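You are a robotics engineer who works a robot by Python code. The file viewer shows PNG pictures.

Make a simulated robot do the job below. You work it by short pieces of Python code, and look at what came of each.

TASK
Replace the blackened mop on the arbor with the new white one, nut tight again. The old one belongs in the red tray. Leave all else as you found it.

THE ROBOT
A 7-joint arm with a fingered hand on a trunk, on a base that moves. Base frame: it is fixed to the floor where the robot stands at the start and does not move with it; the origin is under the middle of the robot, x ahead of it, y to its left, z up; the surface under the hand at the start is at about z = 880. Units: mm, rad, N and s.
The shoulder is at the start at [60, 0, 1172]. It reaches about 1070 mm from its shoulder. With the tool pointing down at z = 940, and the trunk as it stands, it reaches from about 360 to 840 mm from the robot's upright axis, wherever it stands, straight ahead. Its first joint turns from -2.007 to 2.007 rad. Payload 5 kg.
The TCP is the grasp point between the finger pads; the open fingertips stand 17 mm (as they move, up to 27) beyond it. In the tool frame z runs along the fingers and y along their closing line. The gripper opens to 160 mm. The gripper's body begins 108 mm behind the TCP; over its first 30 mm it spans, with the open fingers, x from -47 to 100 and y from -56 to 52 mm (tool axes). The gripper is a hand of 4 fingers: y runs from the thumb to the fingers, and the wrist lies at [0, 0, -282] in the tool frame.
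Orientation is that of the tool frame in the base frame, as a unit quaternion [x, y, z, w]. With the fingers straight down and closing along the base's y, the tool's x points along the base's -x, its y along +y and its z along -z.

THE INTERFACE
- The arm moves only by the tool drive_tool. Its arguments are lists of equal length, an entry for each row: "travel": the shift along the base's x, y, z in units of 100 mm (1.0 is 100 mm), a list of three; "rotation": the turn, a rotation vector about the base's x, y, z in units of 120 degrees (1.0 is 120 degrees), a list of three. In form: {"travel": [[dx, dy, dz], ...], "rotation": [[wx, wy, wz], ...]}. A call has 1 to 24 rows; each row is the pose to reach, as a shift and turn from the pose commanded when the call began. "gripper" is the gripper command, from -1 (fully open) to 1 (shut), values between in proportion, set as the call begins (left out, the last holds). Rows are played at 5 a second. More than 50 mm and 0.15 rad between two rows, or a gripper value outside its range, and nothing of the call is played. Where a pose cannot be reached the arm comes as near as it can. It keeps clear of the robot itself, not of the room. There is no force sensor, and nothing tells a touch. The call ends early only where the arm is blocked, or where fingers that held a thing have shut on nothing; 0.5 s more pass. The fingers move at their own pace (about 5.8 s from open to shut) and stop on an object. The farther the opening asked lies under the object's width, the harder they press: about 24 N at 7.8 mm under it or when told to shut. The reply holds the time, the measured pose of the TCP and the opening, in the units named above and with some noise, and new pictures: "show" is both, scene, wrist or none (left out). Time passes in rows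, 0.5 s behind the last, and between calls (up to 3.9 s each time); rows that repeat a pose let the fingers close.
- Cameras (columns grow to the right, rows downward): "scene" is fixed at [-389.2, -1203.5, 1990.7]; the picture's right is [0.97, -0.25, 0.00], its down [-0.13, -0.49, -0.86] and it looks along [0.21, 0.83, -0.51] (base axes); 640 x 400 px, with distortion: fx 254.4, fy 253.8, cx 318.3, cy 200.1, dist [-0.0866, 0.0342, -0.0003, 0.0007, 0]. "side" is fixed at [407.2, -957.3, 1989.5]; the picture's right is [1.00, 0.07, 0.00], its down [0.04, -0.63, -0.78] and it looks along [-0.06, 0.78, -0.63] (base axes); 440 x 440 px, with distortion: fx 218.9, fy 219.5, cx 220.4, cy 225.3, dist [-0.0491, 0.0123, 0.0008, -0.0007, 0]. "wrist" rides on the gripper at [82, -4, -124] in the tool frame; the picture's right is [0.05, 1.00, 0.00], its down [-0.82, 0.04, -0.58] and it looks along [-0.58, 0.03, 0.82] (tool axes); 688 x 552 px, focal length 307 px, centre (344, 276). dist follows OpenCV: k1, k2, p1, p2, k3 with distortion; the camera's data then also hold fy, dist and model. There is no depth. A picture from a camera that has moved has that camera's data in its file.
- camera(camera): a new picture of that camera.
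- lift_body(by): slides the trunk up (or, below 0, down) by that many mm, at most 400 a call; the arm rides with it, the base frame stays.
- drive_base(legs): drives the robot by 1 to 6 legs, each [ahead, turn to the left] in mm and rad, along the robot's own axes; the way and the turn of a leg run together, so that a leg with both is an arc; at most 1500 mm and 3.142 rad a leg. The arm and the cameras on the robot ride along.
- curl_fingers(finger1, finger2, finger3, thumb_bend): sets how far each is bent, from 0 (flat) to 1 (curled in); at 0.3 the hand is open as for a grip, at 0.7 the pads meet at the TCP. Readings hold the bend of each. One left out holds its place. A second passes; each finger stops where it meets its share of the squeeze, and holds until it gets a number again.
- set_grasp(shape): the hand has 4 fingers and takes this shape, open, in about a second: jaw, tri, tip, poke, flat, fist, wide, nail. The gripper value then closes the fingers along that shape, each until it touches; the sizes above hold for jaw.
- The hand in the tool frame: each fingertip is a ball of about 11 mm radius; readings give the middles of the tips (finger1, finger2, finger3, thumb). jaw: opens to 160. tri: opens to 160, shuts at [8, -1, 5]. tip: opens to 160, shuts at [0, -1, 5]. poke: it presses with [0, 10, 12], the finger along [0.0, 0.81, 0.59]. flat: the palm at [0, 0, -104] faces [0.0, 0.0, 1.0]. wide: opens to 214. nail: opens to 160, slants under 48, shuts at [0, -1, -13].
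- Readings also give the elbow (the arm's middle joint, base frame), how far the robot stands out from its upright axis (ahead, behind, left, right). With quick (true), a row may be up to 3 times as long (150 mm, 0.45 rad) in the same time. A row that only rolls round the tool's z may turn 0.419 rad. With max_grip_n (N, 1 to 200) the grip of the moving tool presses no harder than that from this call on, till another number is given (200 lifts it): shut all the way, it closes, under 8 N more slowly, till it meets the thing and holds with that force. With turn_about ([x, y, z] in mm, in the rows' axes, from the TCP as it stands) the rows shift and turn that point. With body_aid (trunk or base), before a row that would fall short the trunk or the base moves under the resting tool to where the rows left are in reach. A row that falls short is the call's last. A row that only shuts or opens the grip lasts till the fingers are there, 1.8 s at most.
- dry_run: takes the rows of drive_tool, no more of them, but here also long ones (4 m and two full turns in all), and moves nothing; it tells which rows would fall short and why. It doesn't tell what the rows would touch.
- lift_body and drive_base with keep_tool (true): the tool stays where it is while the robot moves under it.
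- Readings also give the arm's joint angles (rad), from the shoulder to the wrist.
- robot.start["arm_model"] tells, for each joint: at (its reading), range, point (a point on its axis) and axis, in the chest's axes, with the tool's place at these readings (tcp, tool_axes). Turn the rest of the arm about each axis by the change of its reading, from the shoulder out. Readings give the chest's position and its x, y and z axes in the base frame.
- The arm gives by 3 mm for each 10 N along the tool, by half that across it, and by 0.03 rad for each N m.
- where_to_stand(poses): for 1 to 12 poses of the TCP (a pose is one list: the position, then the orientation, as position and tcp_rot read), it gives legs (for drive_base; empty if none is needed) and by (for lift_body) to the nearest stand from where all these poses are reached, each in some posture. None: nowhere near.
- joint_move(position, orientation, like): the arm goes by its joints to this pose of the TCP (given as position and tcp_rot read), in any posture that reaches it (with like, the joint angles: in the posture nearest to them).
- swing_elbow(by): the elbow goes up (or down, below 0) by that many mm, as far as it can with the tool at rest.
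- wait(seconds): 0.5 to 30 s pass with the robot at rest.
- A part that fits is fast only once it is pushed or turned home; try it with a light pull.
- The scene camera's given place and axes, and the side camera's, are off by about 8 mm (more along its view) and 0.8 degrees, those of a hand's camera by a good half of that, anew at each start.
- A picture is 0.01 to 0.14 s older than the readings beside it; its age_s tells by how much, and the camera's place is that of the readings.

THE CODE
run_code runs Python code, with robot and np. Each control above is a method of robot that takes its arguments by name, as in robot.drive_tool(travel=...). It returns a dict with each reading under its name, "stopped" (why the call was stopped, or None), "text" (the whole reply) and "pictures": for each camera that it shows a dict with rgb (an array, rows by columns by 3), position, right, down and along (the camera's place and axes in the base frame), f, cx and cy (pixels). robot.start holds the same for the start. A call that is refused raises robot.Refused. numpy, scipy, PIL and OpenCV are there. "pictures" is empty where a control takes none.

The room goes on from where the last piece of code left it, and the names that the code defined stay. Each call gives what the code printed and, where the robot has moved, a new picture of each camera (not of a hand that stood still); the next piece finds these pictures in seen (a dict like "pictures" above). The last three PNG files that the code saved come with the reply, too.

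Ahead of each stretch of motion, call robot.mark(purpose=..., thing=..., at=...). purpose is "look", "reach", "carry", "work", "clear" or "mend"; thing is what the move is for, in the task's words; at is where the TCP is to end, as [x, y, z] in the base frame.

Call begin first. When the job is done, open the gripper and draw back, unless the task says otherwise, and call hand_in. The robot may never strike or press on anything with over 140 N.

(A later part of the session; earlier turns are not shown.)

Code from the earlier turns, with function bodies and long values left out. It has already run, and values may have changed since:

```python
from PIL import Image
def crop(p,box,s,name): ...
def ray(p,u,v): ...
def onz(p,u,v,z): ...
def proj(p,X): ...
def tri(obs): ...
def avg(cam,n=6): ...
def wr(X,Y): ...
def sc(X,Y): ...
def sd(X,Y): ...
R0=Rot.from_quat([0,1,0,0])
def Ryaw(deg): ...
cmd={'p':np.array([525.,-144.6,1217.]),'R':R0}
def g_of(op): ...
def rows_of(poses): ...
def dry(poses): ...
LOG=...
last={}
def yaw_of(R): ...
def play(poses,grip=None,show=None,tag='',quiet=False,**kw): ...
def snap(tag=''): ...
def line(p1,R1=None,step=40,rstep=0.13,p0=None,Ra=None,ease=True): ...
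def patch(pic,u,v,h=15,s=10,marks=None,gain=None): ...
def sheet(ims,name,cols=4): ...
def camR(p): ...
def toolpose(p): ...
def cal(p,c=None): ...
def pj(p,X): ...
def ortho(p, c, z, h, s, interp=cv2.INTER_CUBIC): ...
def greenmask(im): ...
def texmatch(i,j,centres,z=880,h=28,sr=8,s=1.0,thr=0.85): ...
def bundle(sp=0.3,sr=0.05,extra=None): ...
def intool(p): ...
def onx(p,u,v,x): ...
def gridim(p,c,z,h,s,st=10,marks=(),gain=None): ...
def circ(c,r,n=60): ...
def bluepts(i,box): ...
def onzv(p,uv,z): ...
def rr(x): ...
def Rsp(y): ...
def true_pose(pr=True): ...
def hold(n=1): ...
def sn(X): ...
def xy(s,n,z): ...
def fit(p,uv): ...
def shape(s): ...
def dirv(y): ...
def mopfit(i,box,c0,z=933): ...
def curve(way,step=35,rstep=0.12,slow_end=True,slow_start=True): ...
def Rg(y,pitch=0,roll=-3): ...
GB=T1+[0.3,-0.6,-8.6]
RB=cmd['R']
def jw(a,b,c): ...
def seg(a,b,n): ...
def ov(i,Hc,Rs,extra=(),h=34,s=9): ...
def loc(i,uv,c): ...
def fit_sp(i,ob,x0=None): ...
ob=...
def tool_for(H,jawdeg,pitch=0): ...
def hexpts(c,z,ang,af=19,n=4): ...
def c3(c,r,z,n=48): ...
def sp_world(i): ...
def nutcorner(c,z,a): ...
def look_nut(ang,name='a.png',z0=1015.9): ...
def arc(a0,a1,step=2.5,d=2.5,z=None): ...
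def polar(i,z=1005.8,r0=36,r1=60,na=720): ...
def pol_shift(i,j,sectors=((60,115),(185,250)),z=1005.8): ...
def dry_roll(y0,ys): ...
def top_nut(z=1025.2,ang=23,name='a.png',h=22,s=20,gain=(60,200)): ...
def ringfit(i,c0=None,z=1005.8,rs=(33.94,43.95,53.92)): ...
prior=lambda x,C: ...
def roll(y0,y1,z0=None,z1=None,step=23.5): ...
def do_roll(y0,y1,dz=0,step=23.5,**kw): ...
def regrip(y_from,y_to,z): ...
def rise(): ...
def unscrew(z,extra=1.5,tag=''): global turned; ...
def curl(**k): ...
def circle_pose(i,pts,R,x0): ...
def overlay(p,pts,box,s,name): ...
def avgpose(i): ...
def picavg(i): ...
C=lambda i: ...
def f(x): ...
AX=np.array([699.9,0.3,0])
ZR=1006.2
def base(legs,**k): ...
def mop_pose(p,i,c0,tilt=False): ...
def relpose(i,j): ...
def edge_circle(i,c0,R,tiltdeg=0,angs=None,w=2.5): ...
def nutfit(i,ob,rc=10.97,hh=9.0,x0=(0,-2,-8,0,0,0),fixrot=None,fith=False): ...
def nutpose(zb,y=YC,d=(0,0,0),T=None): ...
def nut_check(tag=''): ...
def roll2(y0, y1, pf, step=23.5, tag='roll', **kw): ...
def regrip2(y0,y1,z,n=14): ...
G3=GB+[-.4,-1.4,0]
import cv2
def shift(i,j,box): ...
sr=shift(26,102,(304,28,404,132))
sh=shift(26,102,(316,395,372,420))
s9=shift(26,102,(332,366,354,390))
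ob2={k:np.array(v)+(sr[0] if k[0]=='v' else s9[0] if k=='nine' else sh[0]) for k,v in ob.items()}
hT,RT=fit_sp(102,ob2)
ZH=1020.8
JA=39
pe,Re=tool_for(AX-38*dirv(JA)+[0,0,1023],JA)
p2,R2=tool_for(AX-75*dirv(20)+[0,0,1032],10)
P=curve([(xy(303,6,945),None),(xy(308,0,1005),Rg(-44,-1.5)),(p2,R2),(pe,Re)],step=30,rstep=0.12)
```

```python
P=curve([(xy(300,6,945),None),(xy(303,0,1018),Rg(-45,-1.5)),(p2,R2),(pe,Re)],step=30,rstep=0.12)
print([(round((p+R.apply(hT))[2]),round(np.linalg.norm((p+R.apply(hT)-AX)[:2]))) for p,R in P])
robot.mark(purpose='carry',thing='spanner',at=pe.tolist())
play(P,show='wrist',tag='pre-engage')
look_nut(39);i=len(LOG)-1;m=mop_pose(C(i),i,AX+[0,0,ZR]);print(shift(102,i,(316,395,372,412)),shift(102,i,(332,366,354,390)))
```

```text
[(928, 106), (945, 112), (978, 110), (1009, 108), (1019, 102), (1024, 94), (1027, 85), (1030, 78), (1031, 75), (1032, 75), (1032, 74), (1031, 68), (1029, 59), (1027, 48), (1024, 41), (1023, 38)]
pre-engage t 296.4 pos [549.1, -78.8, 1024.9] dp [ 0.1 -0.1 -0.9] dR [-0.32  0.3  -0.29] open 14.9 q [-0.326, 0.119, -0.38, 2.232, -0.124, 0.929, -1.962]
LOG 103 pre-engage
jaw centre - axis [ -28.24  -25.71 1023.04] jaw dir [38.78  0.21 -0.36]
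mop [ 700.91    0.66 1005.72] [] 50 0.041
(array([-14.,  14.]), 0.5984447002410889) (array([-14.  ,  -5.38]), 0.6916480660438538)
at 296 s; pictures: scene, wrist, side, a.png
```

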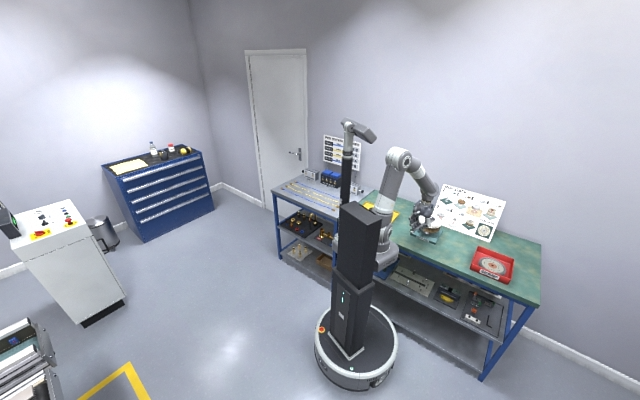

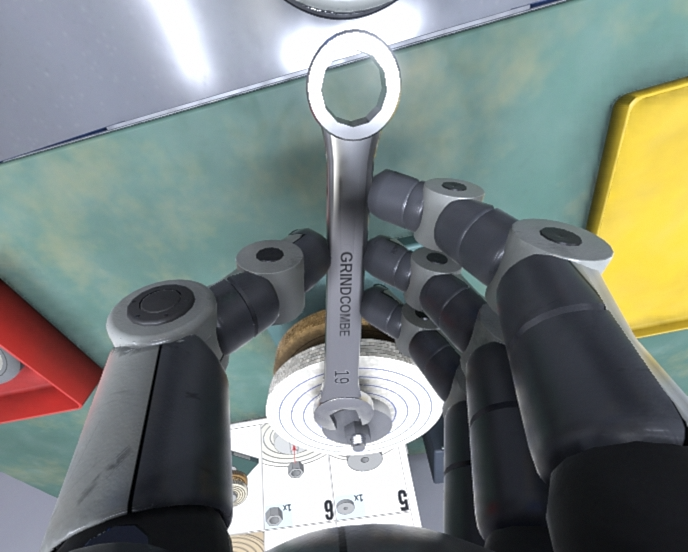

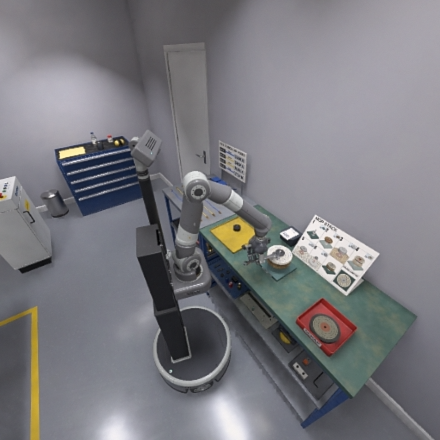

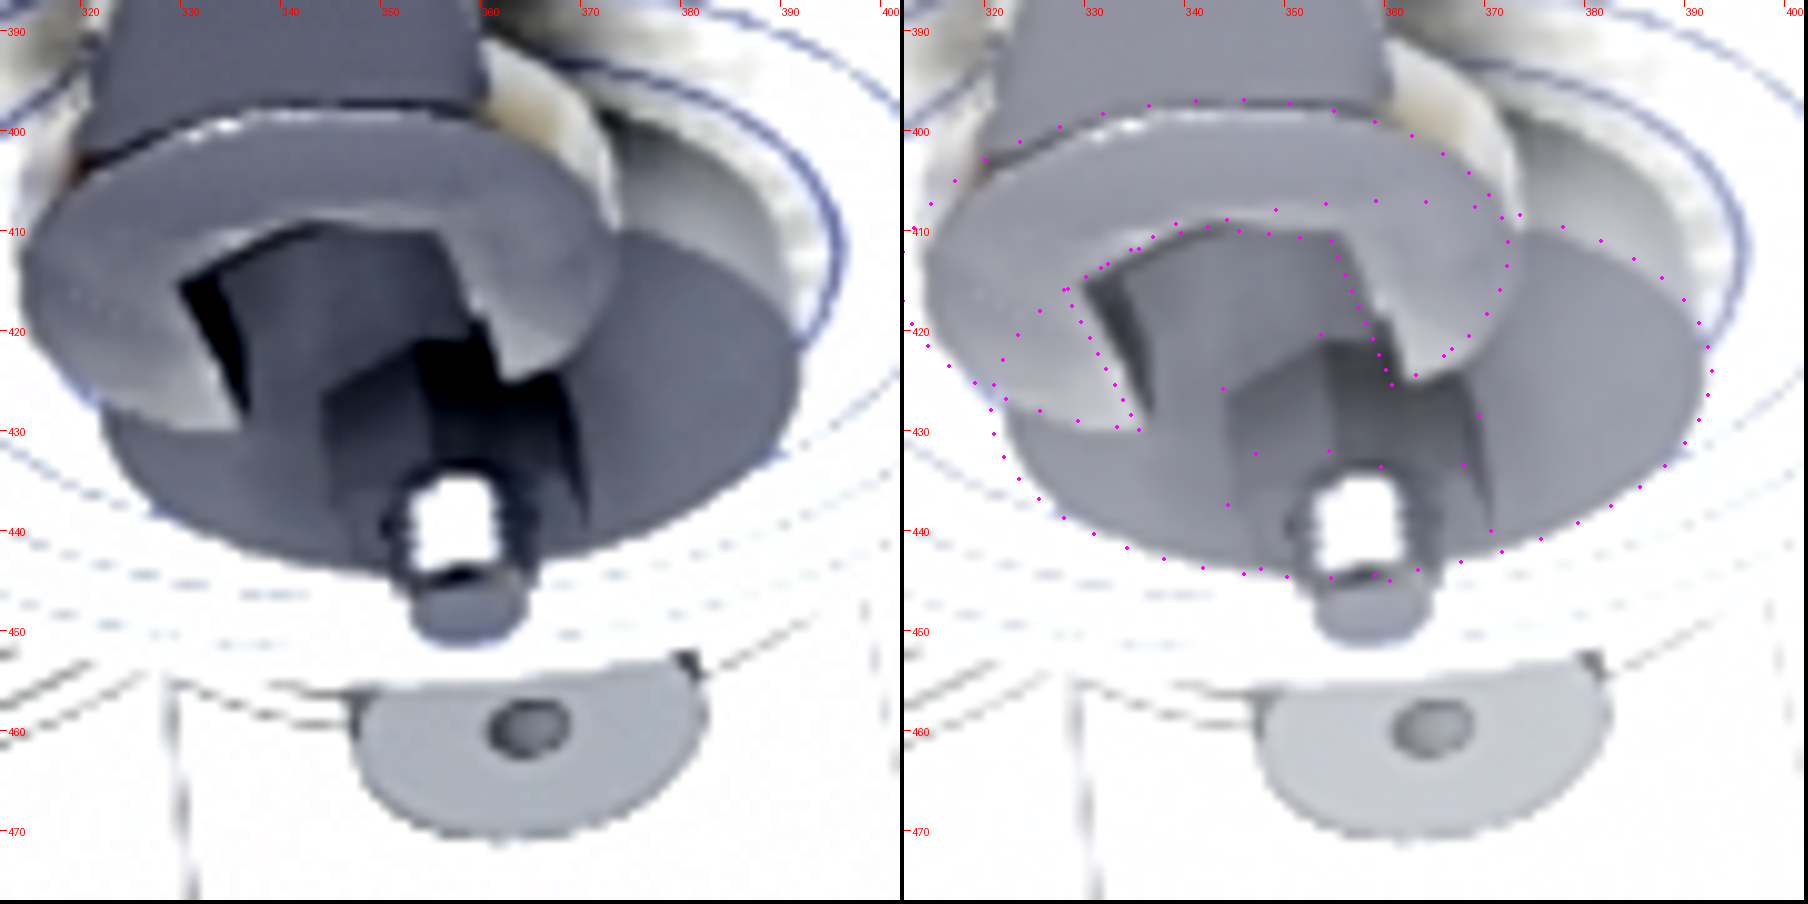

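```python
LO=1.2*dirv(JA+90)
pe,Re=tool_for(AX+LO-20*dirv(JA)+[0,0,ZH+.2],JA)
robot.mark(purpose='carry',thing='spanner',at=tool_for(AX+[0,0,ZH],JA)[0].tolist())
play(line(pe,Re,step=8),show='wrist',tag='at nut')
look_nut(39);i=len(LOG)-1;print('lat',(sp_world(i)[0]-AX)@dirv(JA+90))
```

```text
at nut t 297.3 pos [563.3, -66.4, 1022.3] dp [ 1.1  0.1 -1.5] dR [-0.1   0.34 -0.29] open 14.9 q [-0.323, 0.161, -0.37, 2.187, -0.099, 0.935, -1.969]
LOG 104 at nut
jaw centre - axis [ -15.82  -12.84 1019.25] jaw dir [38.67  0.22  0.02]
lat -0.024869442593336812
at 297 s; pictures: scene, wrist, side, a.png
```

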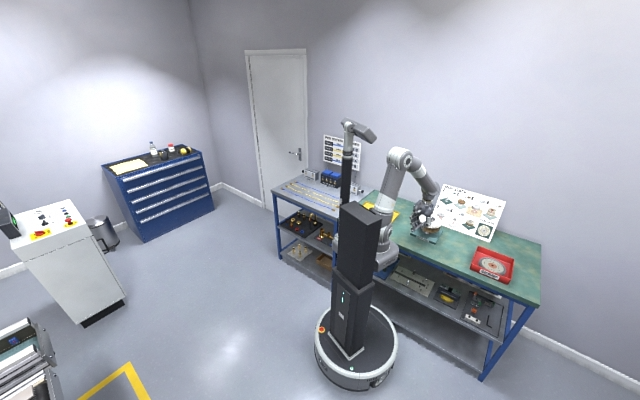

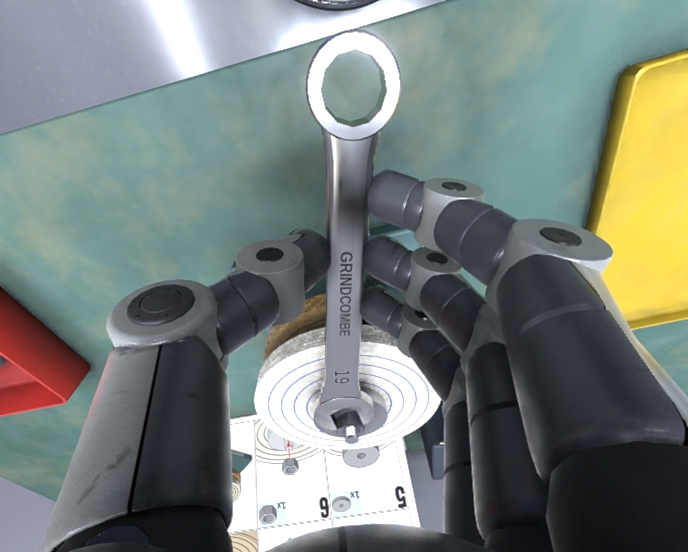

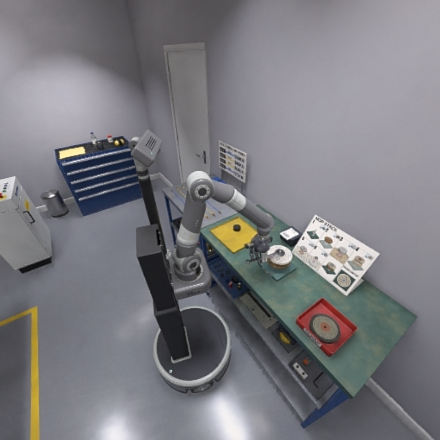

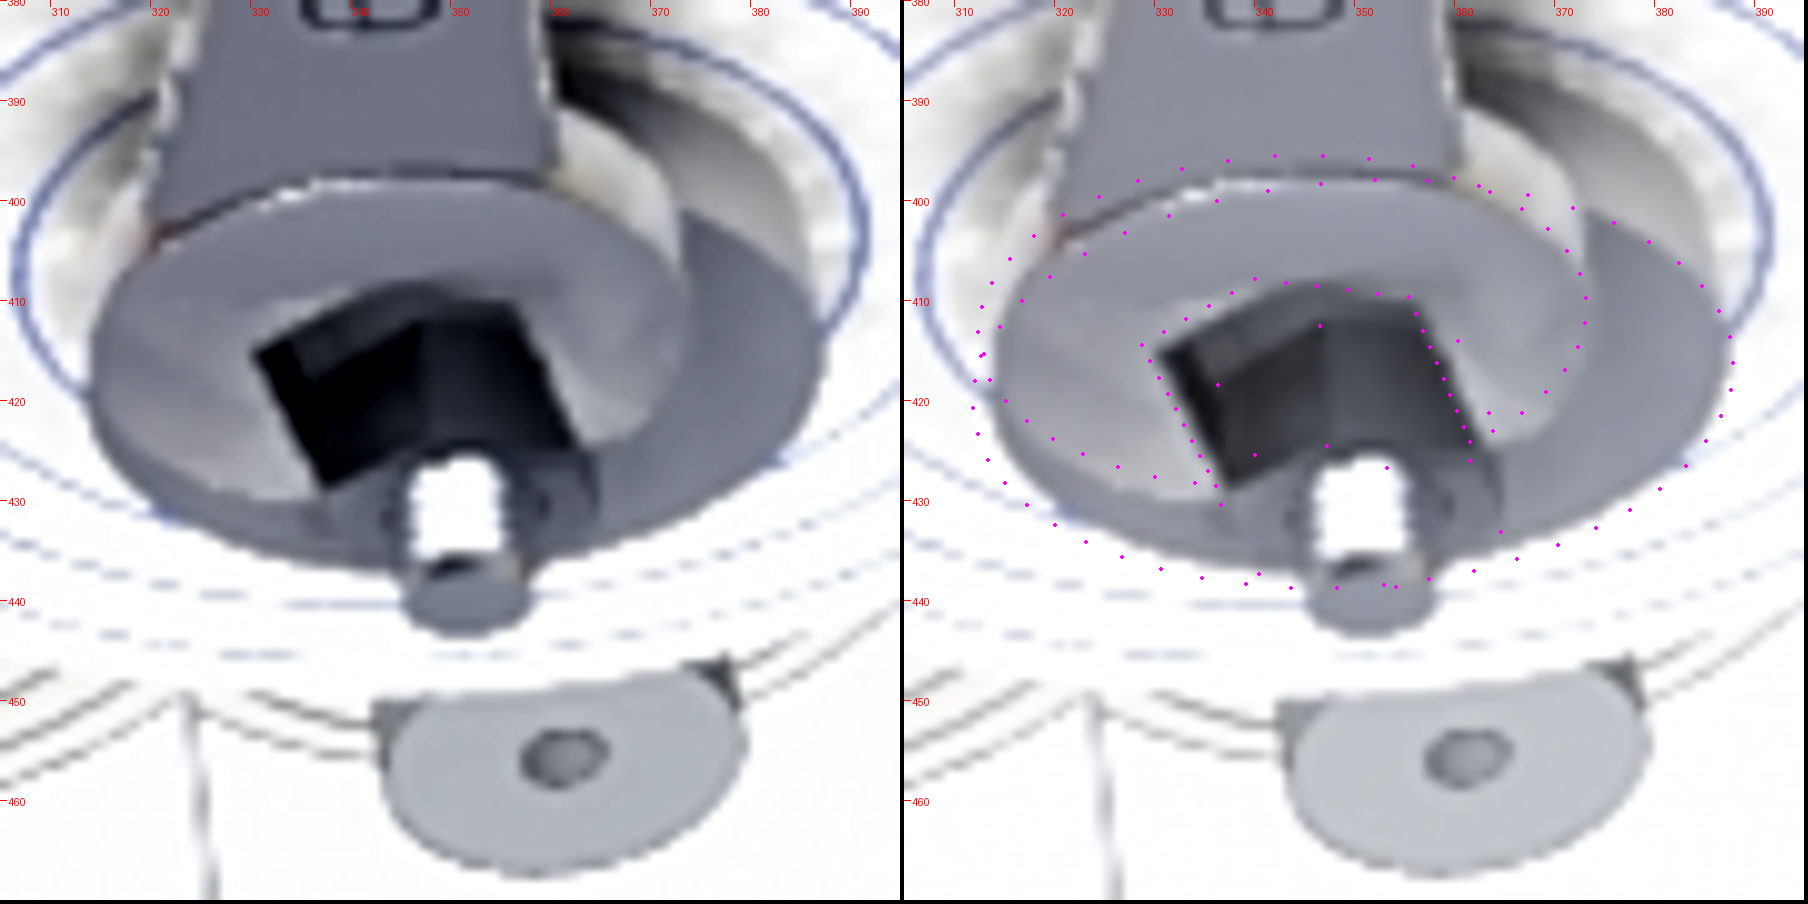

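```python
LO=0.8*dirv(JA+90)
pe,Re=tool_for(AX+LO-0*dirv(JA)+[0,0,ZH+.3],JA)
play(line(pe,Re,step=5),show='wrist',tag='on nut')
look_nut(39);i=len(LOG)-1;print('lat',(sp_world(i)[0]-AX)@dirv(JA+90),last['fingertips'])
```

```text
on nut t 298.8 pos [577.2, -54.2, 1023.8] dp [-0.8 -0.  -0.1] dR [ 0.01  0.37 -0.29] open 14.9 q [-0.321, 0.202, -0.358, 2.133, -0.091, 0.955, -1.972]
LOG 105 on nut
jaw centre - axis [  -0.98    0.23 1019.7 ] jaw dir [38.69  0.35  0.23]
lat 0.7924710677275515 [[30.1, 16.1, 5.5], [-0.2, 16.8, 5.5], [-30.2, 18.4, 6.3], [0.4, -20.4, 3.6]]
at 299 s; pictures: scene, wrist, side, a.png
```

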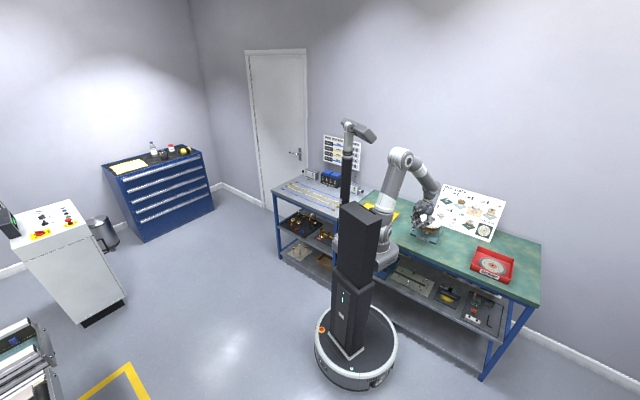

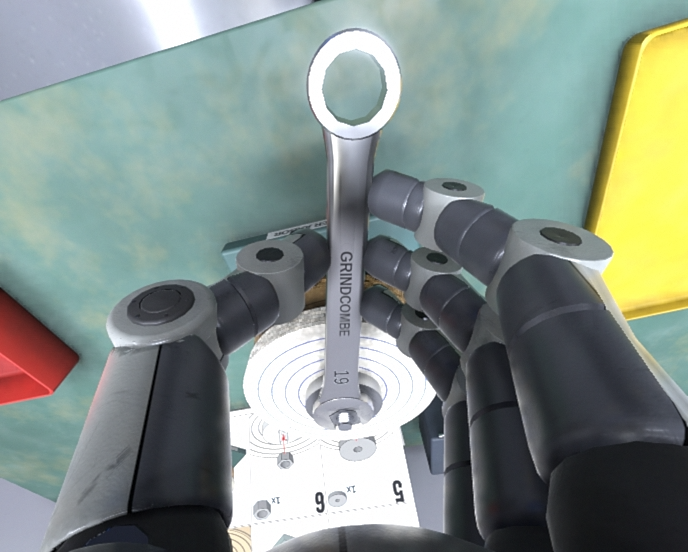

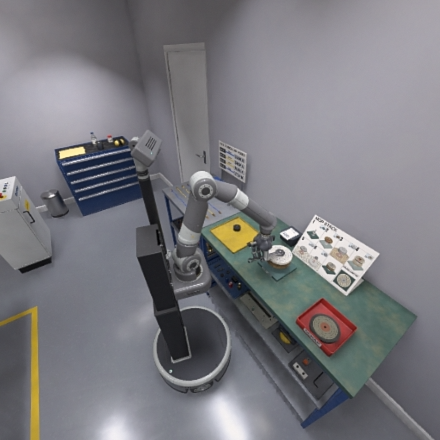

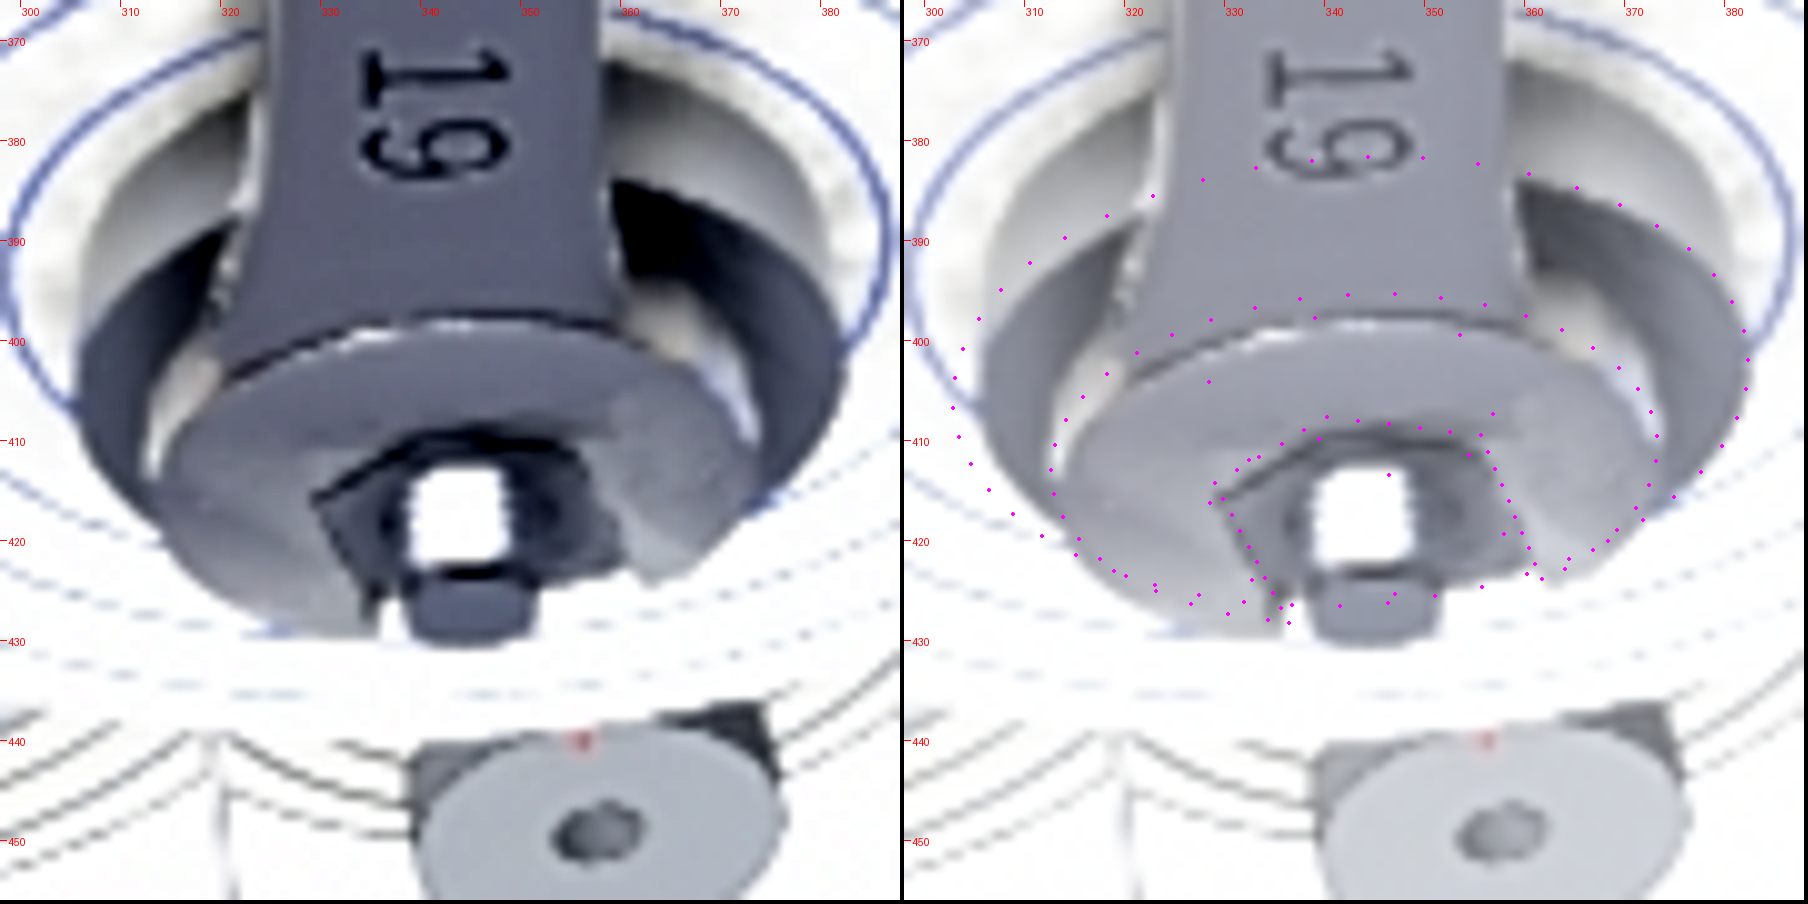

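```python
def turn_to(a0,a1,tag,step=2.0,d=0.2):
    P=arc(a0,a1,step=step,d=d,z=ZH+.3)
    robot.mark(purpose='work',thing='nut',at=P[-1][0].tolist())
    play(P,show='wrist',tag=tag);i=len(LOG)-1;tp,tR=avgpose(i)
    print('give in tool axes',cmd['R'].inv().apply(tp-cmd['p']),'dR',np.degrees((tR*cmd['R'].inv()).as_rotvec()),last['fingertips'],last['bend'])
    print('ring shift',shift(105,i,(304,28,404,132)),'text',shift(105,i,(336,248,356,300)),'19',shift(105,i,(332,366,354,390)))
    look_nut(a1)
turn_to(39,32.5,'tight1')
```

```text
tight1 t 299.9 pos [572.1, -41.9, 1025.2] dp [-0.8 -1.1  1.3] dR [-0.05  0.27  0.04] open 14.6 q [-0.358, 0.197, -0.36, 2.138, -0.091, 0.942, -1.827]
LOG 106 tight1
give in tool axes [ 1.26 -0.54 -0.48] dR [-0.04  0.24  0.14] [[30.1, 16.1, 5.5], [-0.2, 16.8, 5.5], [-30.2, 18.4, 6.3], [0.4, -20.4, 3.6]] [0.67, 0.67, 0.66, 0.66]
ring shift (array([-2.38,  0.38]), 0.988475501537323) text (array([-0.25,  0.  ]), 0.9881957173347473) 19 (array([ 0.88, -0.88]), 0.9549517035484314)
jaw centre - axis [  -1.69   -0.34 1020.14] jaw dir [32.7   0.22  0.03]
at 300 s; pictures: scene, wrist, side, a.png
```

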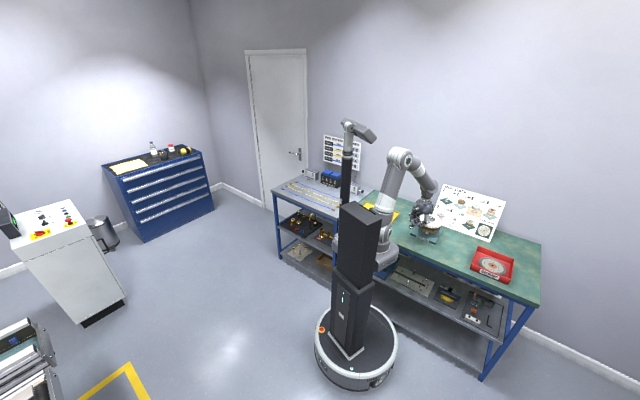

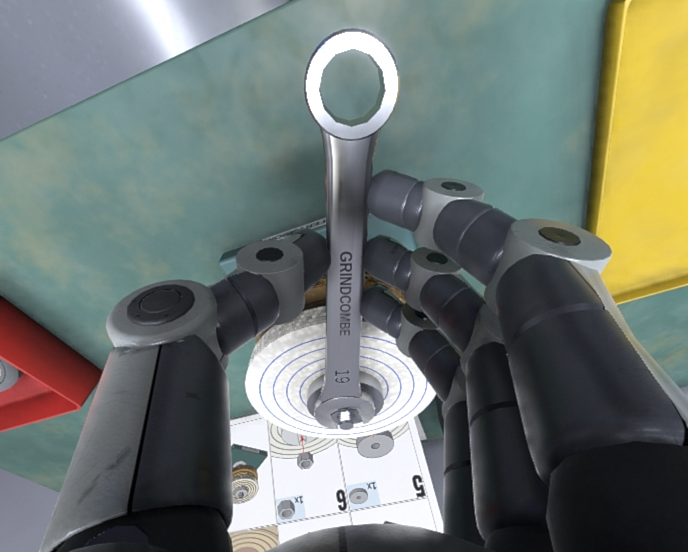

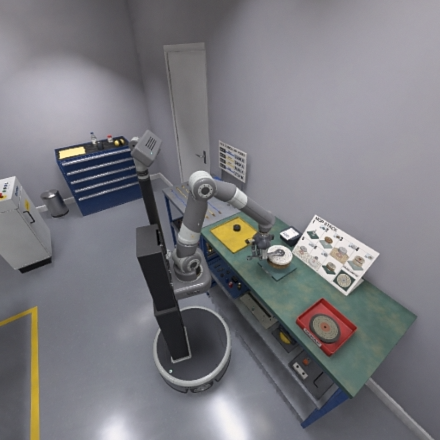

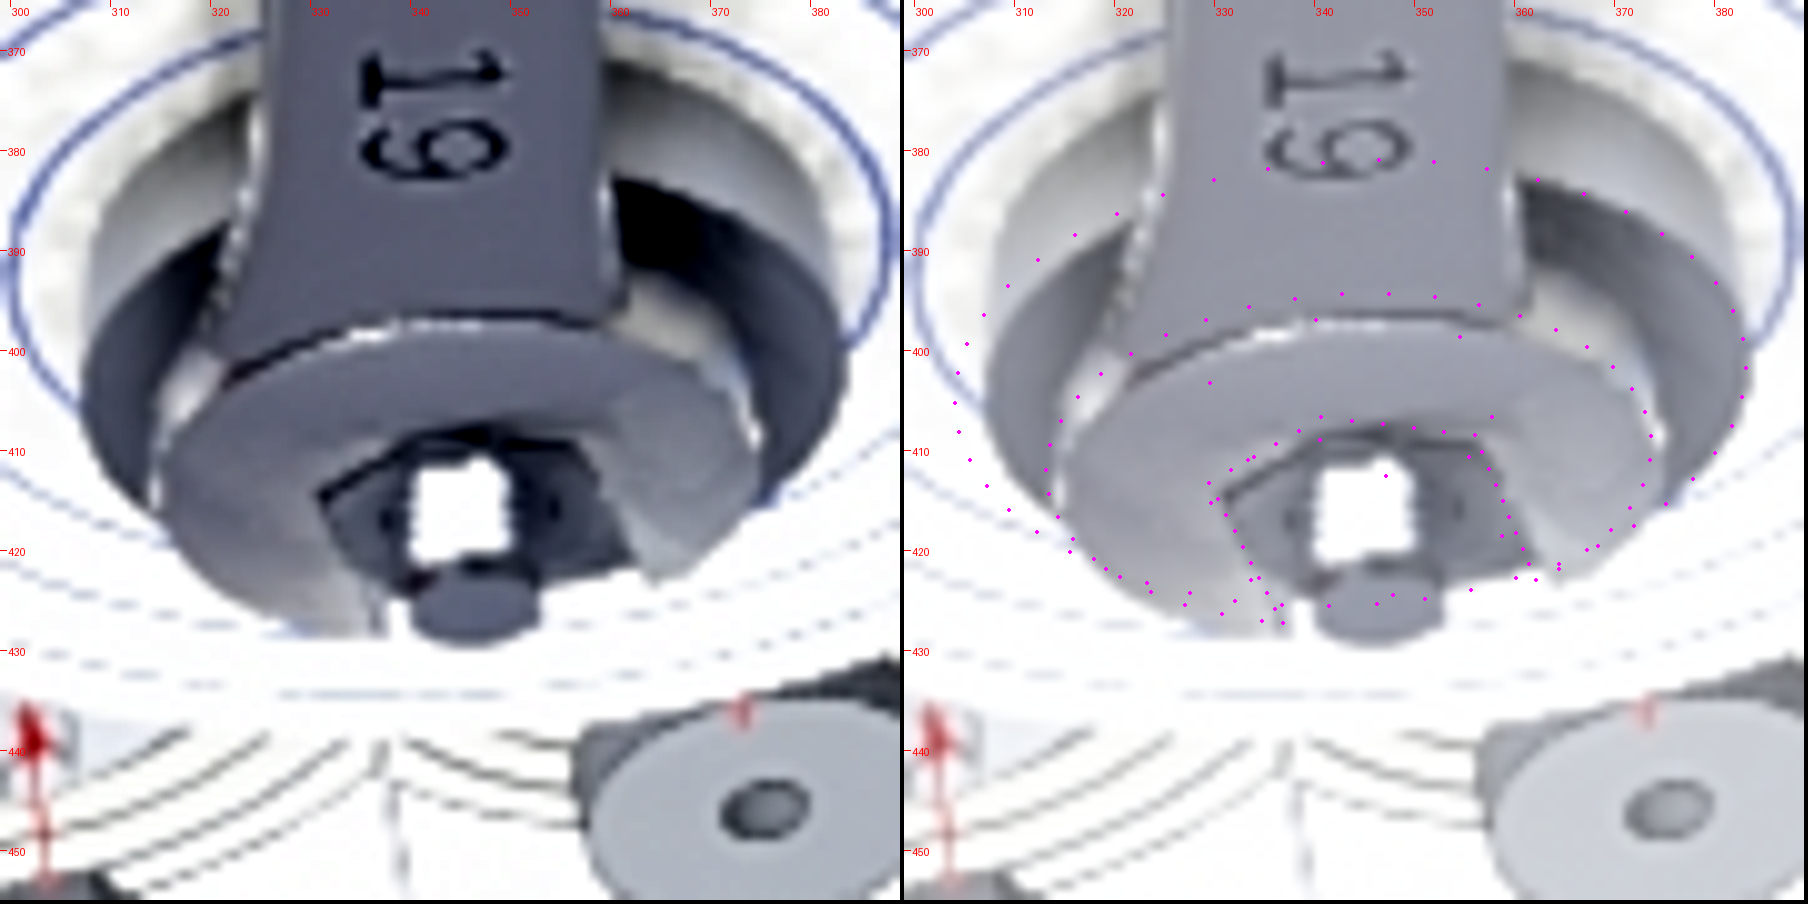

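```python
for i in (103,104,105):
    tp,tR=avgpose(i);print(i,LOG[i]['cR'].inv().apply(tp-LOG[i]['cp']),np.degrees((tR*LOG[i]['cR'].inv()).as_rotvec()))
turn_to(32.5,27.5,'tight2',step=1.7)
```

```text
103 [-0.29 -0.87  0.14] [-0.38  0.15 -0.25]
104 [-0.48 -0.49  1.35] [-0.08  0.27 -0.32]
105 [0.69 0.4  0.35] [ 0.05  0.39 -0.31]
tight2 t 300.9 pos [569.0, -30.9, 1023.0] dp [-0.8 -1.3 -0.9] dR [0.23 0.19 0.09] open 14.5 q [-0.442, 0.204, -0.422, 2.136, -0.068, 0.939, -1.73]
LOG 107 tight2
give in tool axes [ 1.41 -0.91  0.22] dR [0.16 0.2  0.03] [[30.1, 16.1, 5.5], [-0.2, 16.8, 5.5], [-30.2, 18.4, 6.3], [0.4, -20.4, 3.6]] [0.67, 0.67, 0.66, 0.66]
ring shift (array([-2.  , -0.25]), 0.9838513731956482) text (array([-0.38, -0.12]), 0.9847805500030518) 19 (array([ 0.62, -0.25]), 0.9531596302986145)
jaw centre - axis [  -1.84   -1.08 1021.01] jaw dir [27.49  0.18  0.16]
at 301 s; pictures: scene, wrist, side, a.png
```

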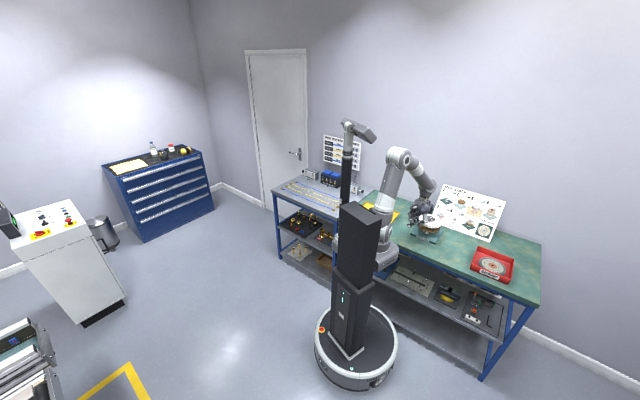

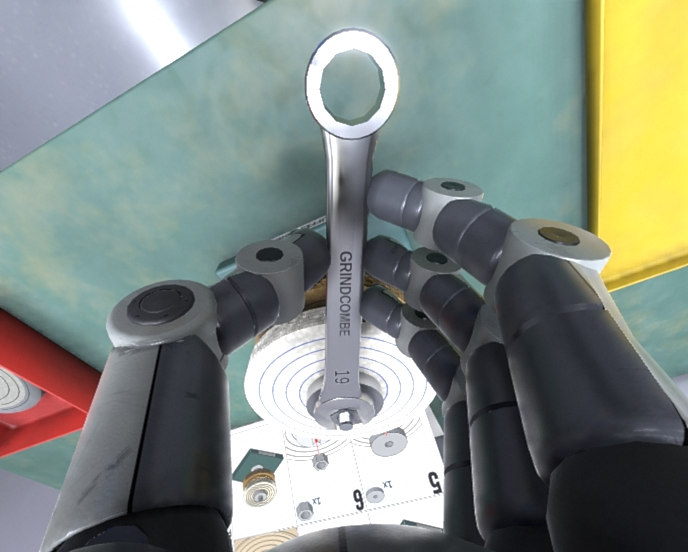

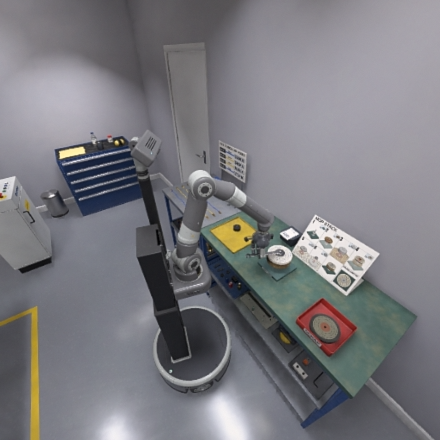

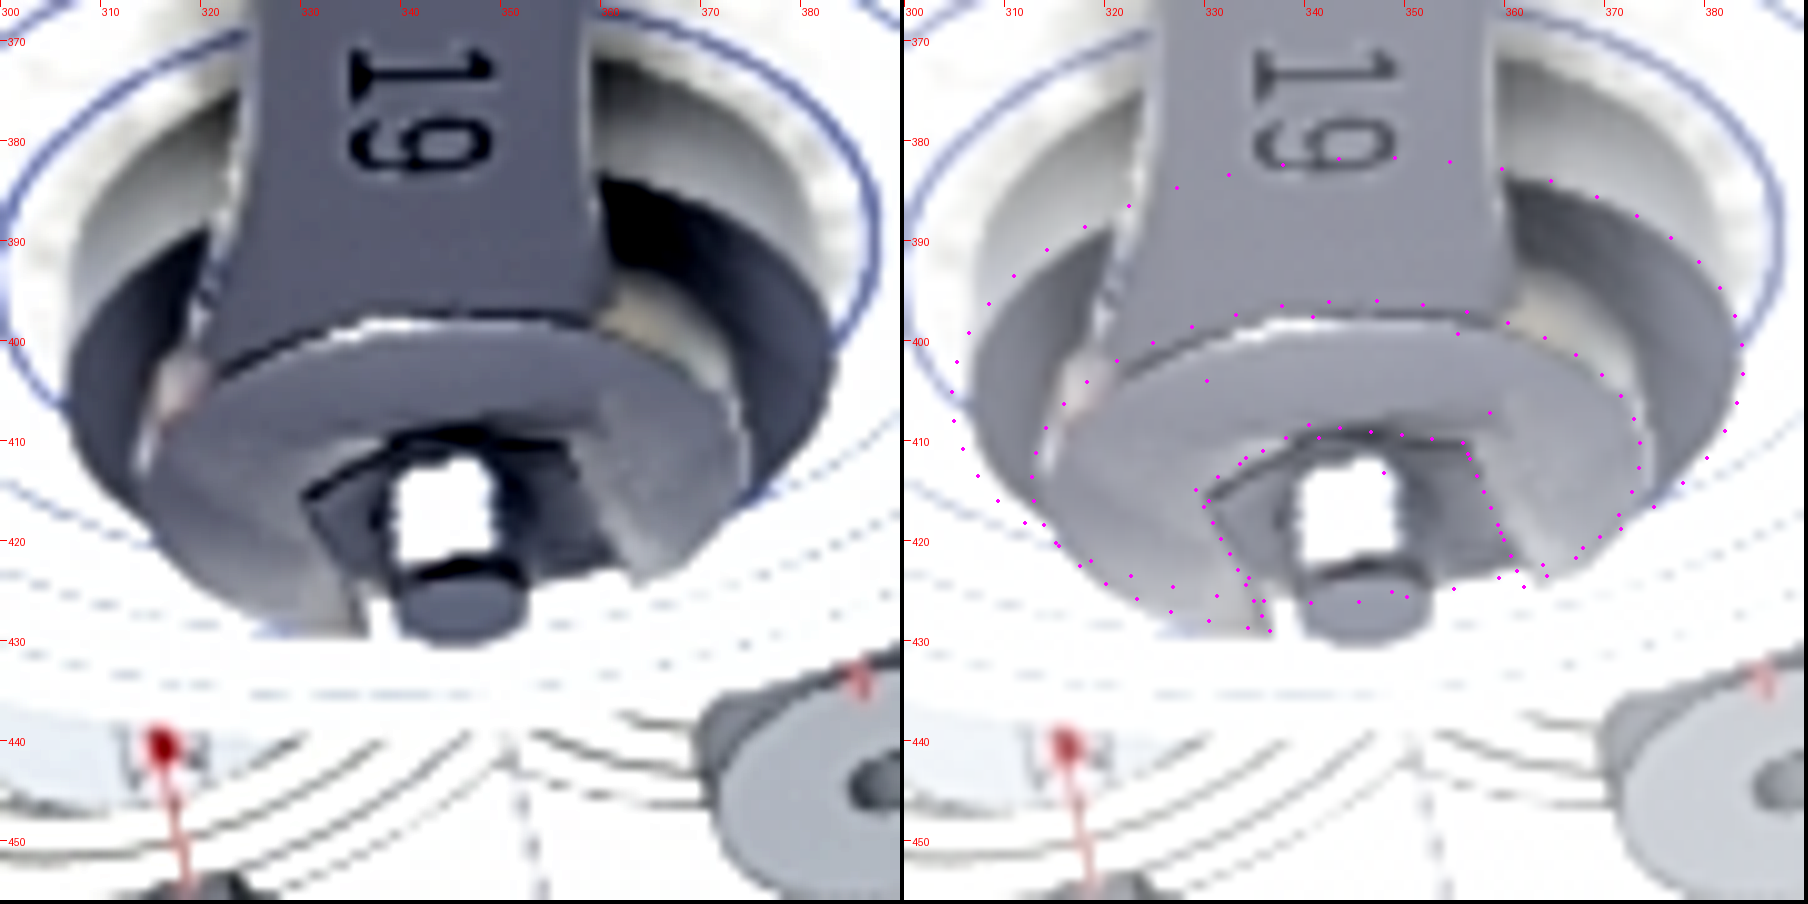

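```python
A=27.5
def give(i):
    tp,tR=avgpose(i);return LOG[i]['cR'].inv().apply(tp-LOG[i]['cp']),np.degrees((tR*LOG[i]['cR'].inv()).as_rotvec())
for i in (28,29,30,31): print(i,give(i))
for k in range(3):
    turn_to(A,A-6,'tight%d'%(k+3),step=2);A-=6
    g,w=give(len(LOG)-1)
    if last['stopped'] or g[1]<-1.8 or w[2]>0.6 or last['fingertips'][3][1]<-21.5 or abs(shift(105,len(LOG)-1,(304,28,404,132))[0][0])>5: break
print(A)
```

```text
28 (array([-0.65,  0.39,  0.76]), array([ 0.04, -0.02, -0.12]))
29 (array([ 3.68,  0.26, -0.36]), array([ 0.15,  0.09, -0.13]))
30 (array([0.69, 0.03, 0.44]), array([ 0.21,  0.08, -0.12]))
31 (array([-0.42, -1.61, -0.29]), array([ 0.16, -0.14,  0.24]))
tight3 t 301.9 pos [566.5, -18.2, 1024.2] dp [-0.9 -2.4  0.3] dR [ 0.05  0.2  -0.  ] open 14.6 q [-0.476, 0.211, -0.426, 2.128, -0.072, 0.937, -1.588]
LOG 108 tight3
give in tool axes [ 1.2  -2.8   0.11] dR [-0.04  0.28  0.1 ] [[30.1, 16.1, 5.5], [-0.2, 16.8, 5.5], [-30.2, 18.4, 6.3], [0.4, -20.4, 3.6]] [0.68, 0.67, 0.66, 0.66]
ring shift (array([-4.12, -0.12]), 0.9422659277915955) text (array([-0.5 , -0.12]), 0.9752249717712402) 19 (array([1.5 , 0.12]), 0.9654797315597534)
jaw centre - axis [  -1.33   -3.06 1019.5 ] jaw dir [21.67  0.34 -0.06]
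21.5
at 302 s; pictures: scene, wrist, side, a.png
```

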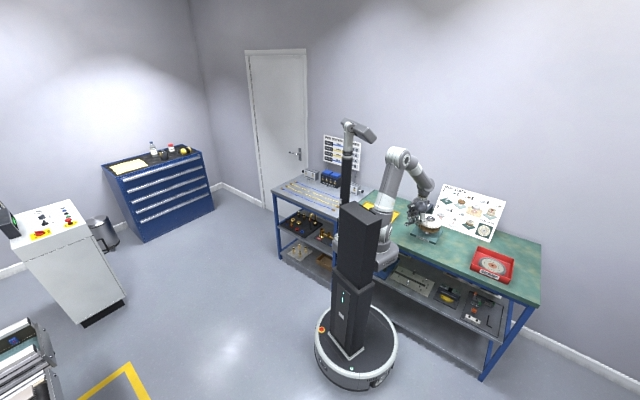

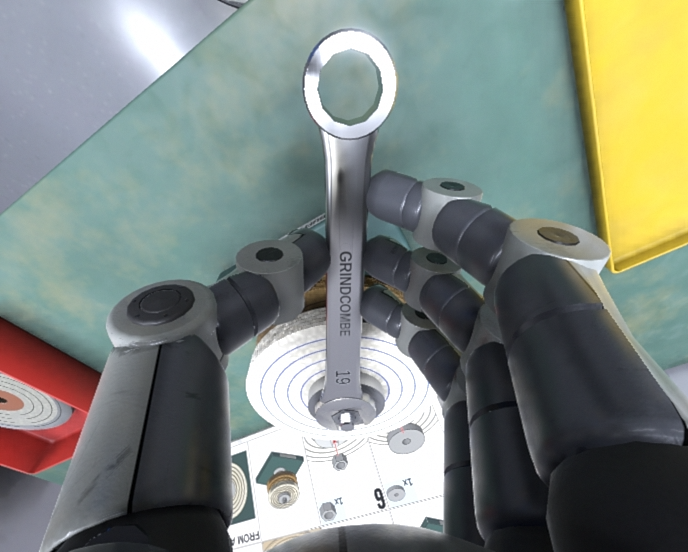

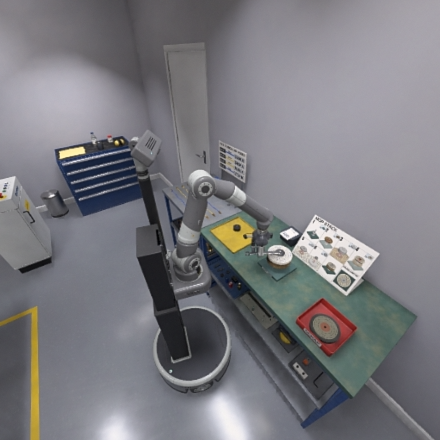

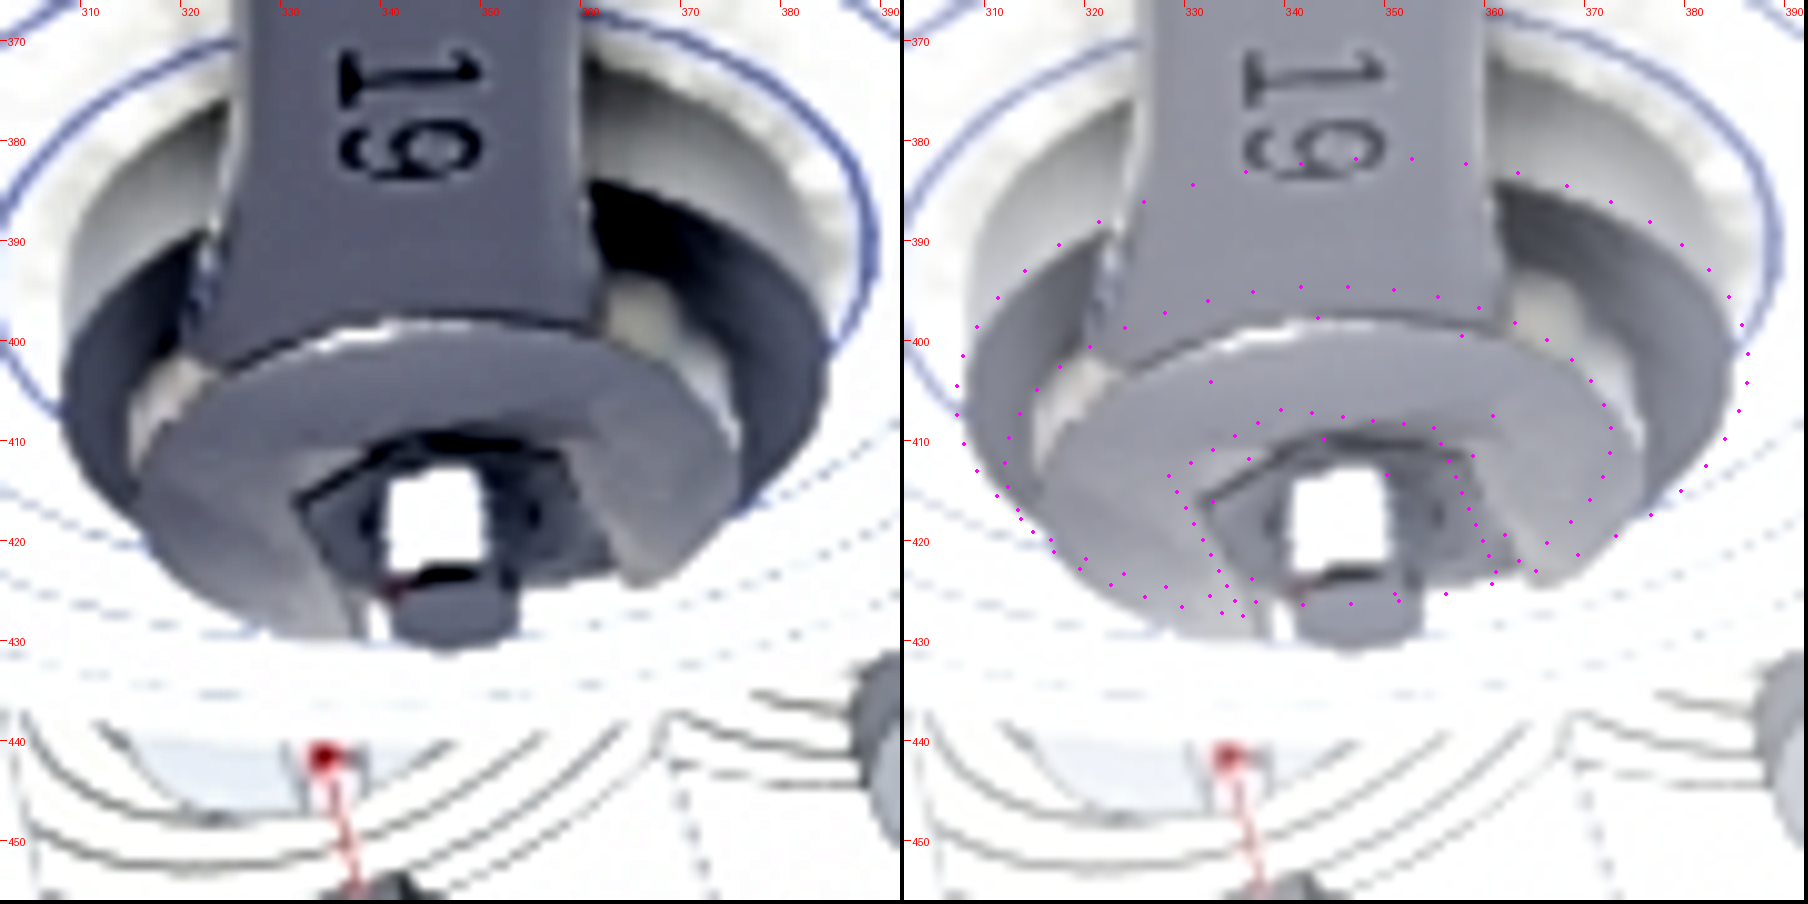

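```python
turn_to(A,A-4,'tight4',step=1.4);A-=4
```

```text
tight4 t 303.1 pos [566.2, -9.3, 1024.9] dp [-0.4 -2.8  1. ] dR [ 0.08  0.4  -0.01] open 14.6 q [-0.497, 0.215, -0.428, 2.121, -0.068, 0.935, -1.499]
LOG 109 tight4
give in tool axes [ 0.42 -2.35 -0.13] dR [ 0.11  0.4  -0.05] [[30.1, 16.1, 5.5], [-0.2, 16.8, 5.5], [-30.2, 18.4, 6.3], [0.4, -20.4, 3.6]] [0.68, 0.67, 0.66, 0.66]
ring shift (array([-5.,  0.]), 0.9141631722450256) text (array([-0.5,  0. ]), 0.9680182933807373) 19 (array([2., 0.]), 0.9869465827941895)
jaw centre - axis [  -0.62   -2.17 1019.23] jaw dir [17.43  0.39  0.14]
at 303 s; pictures: scene, wrist, side, a.png
```

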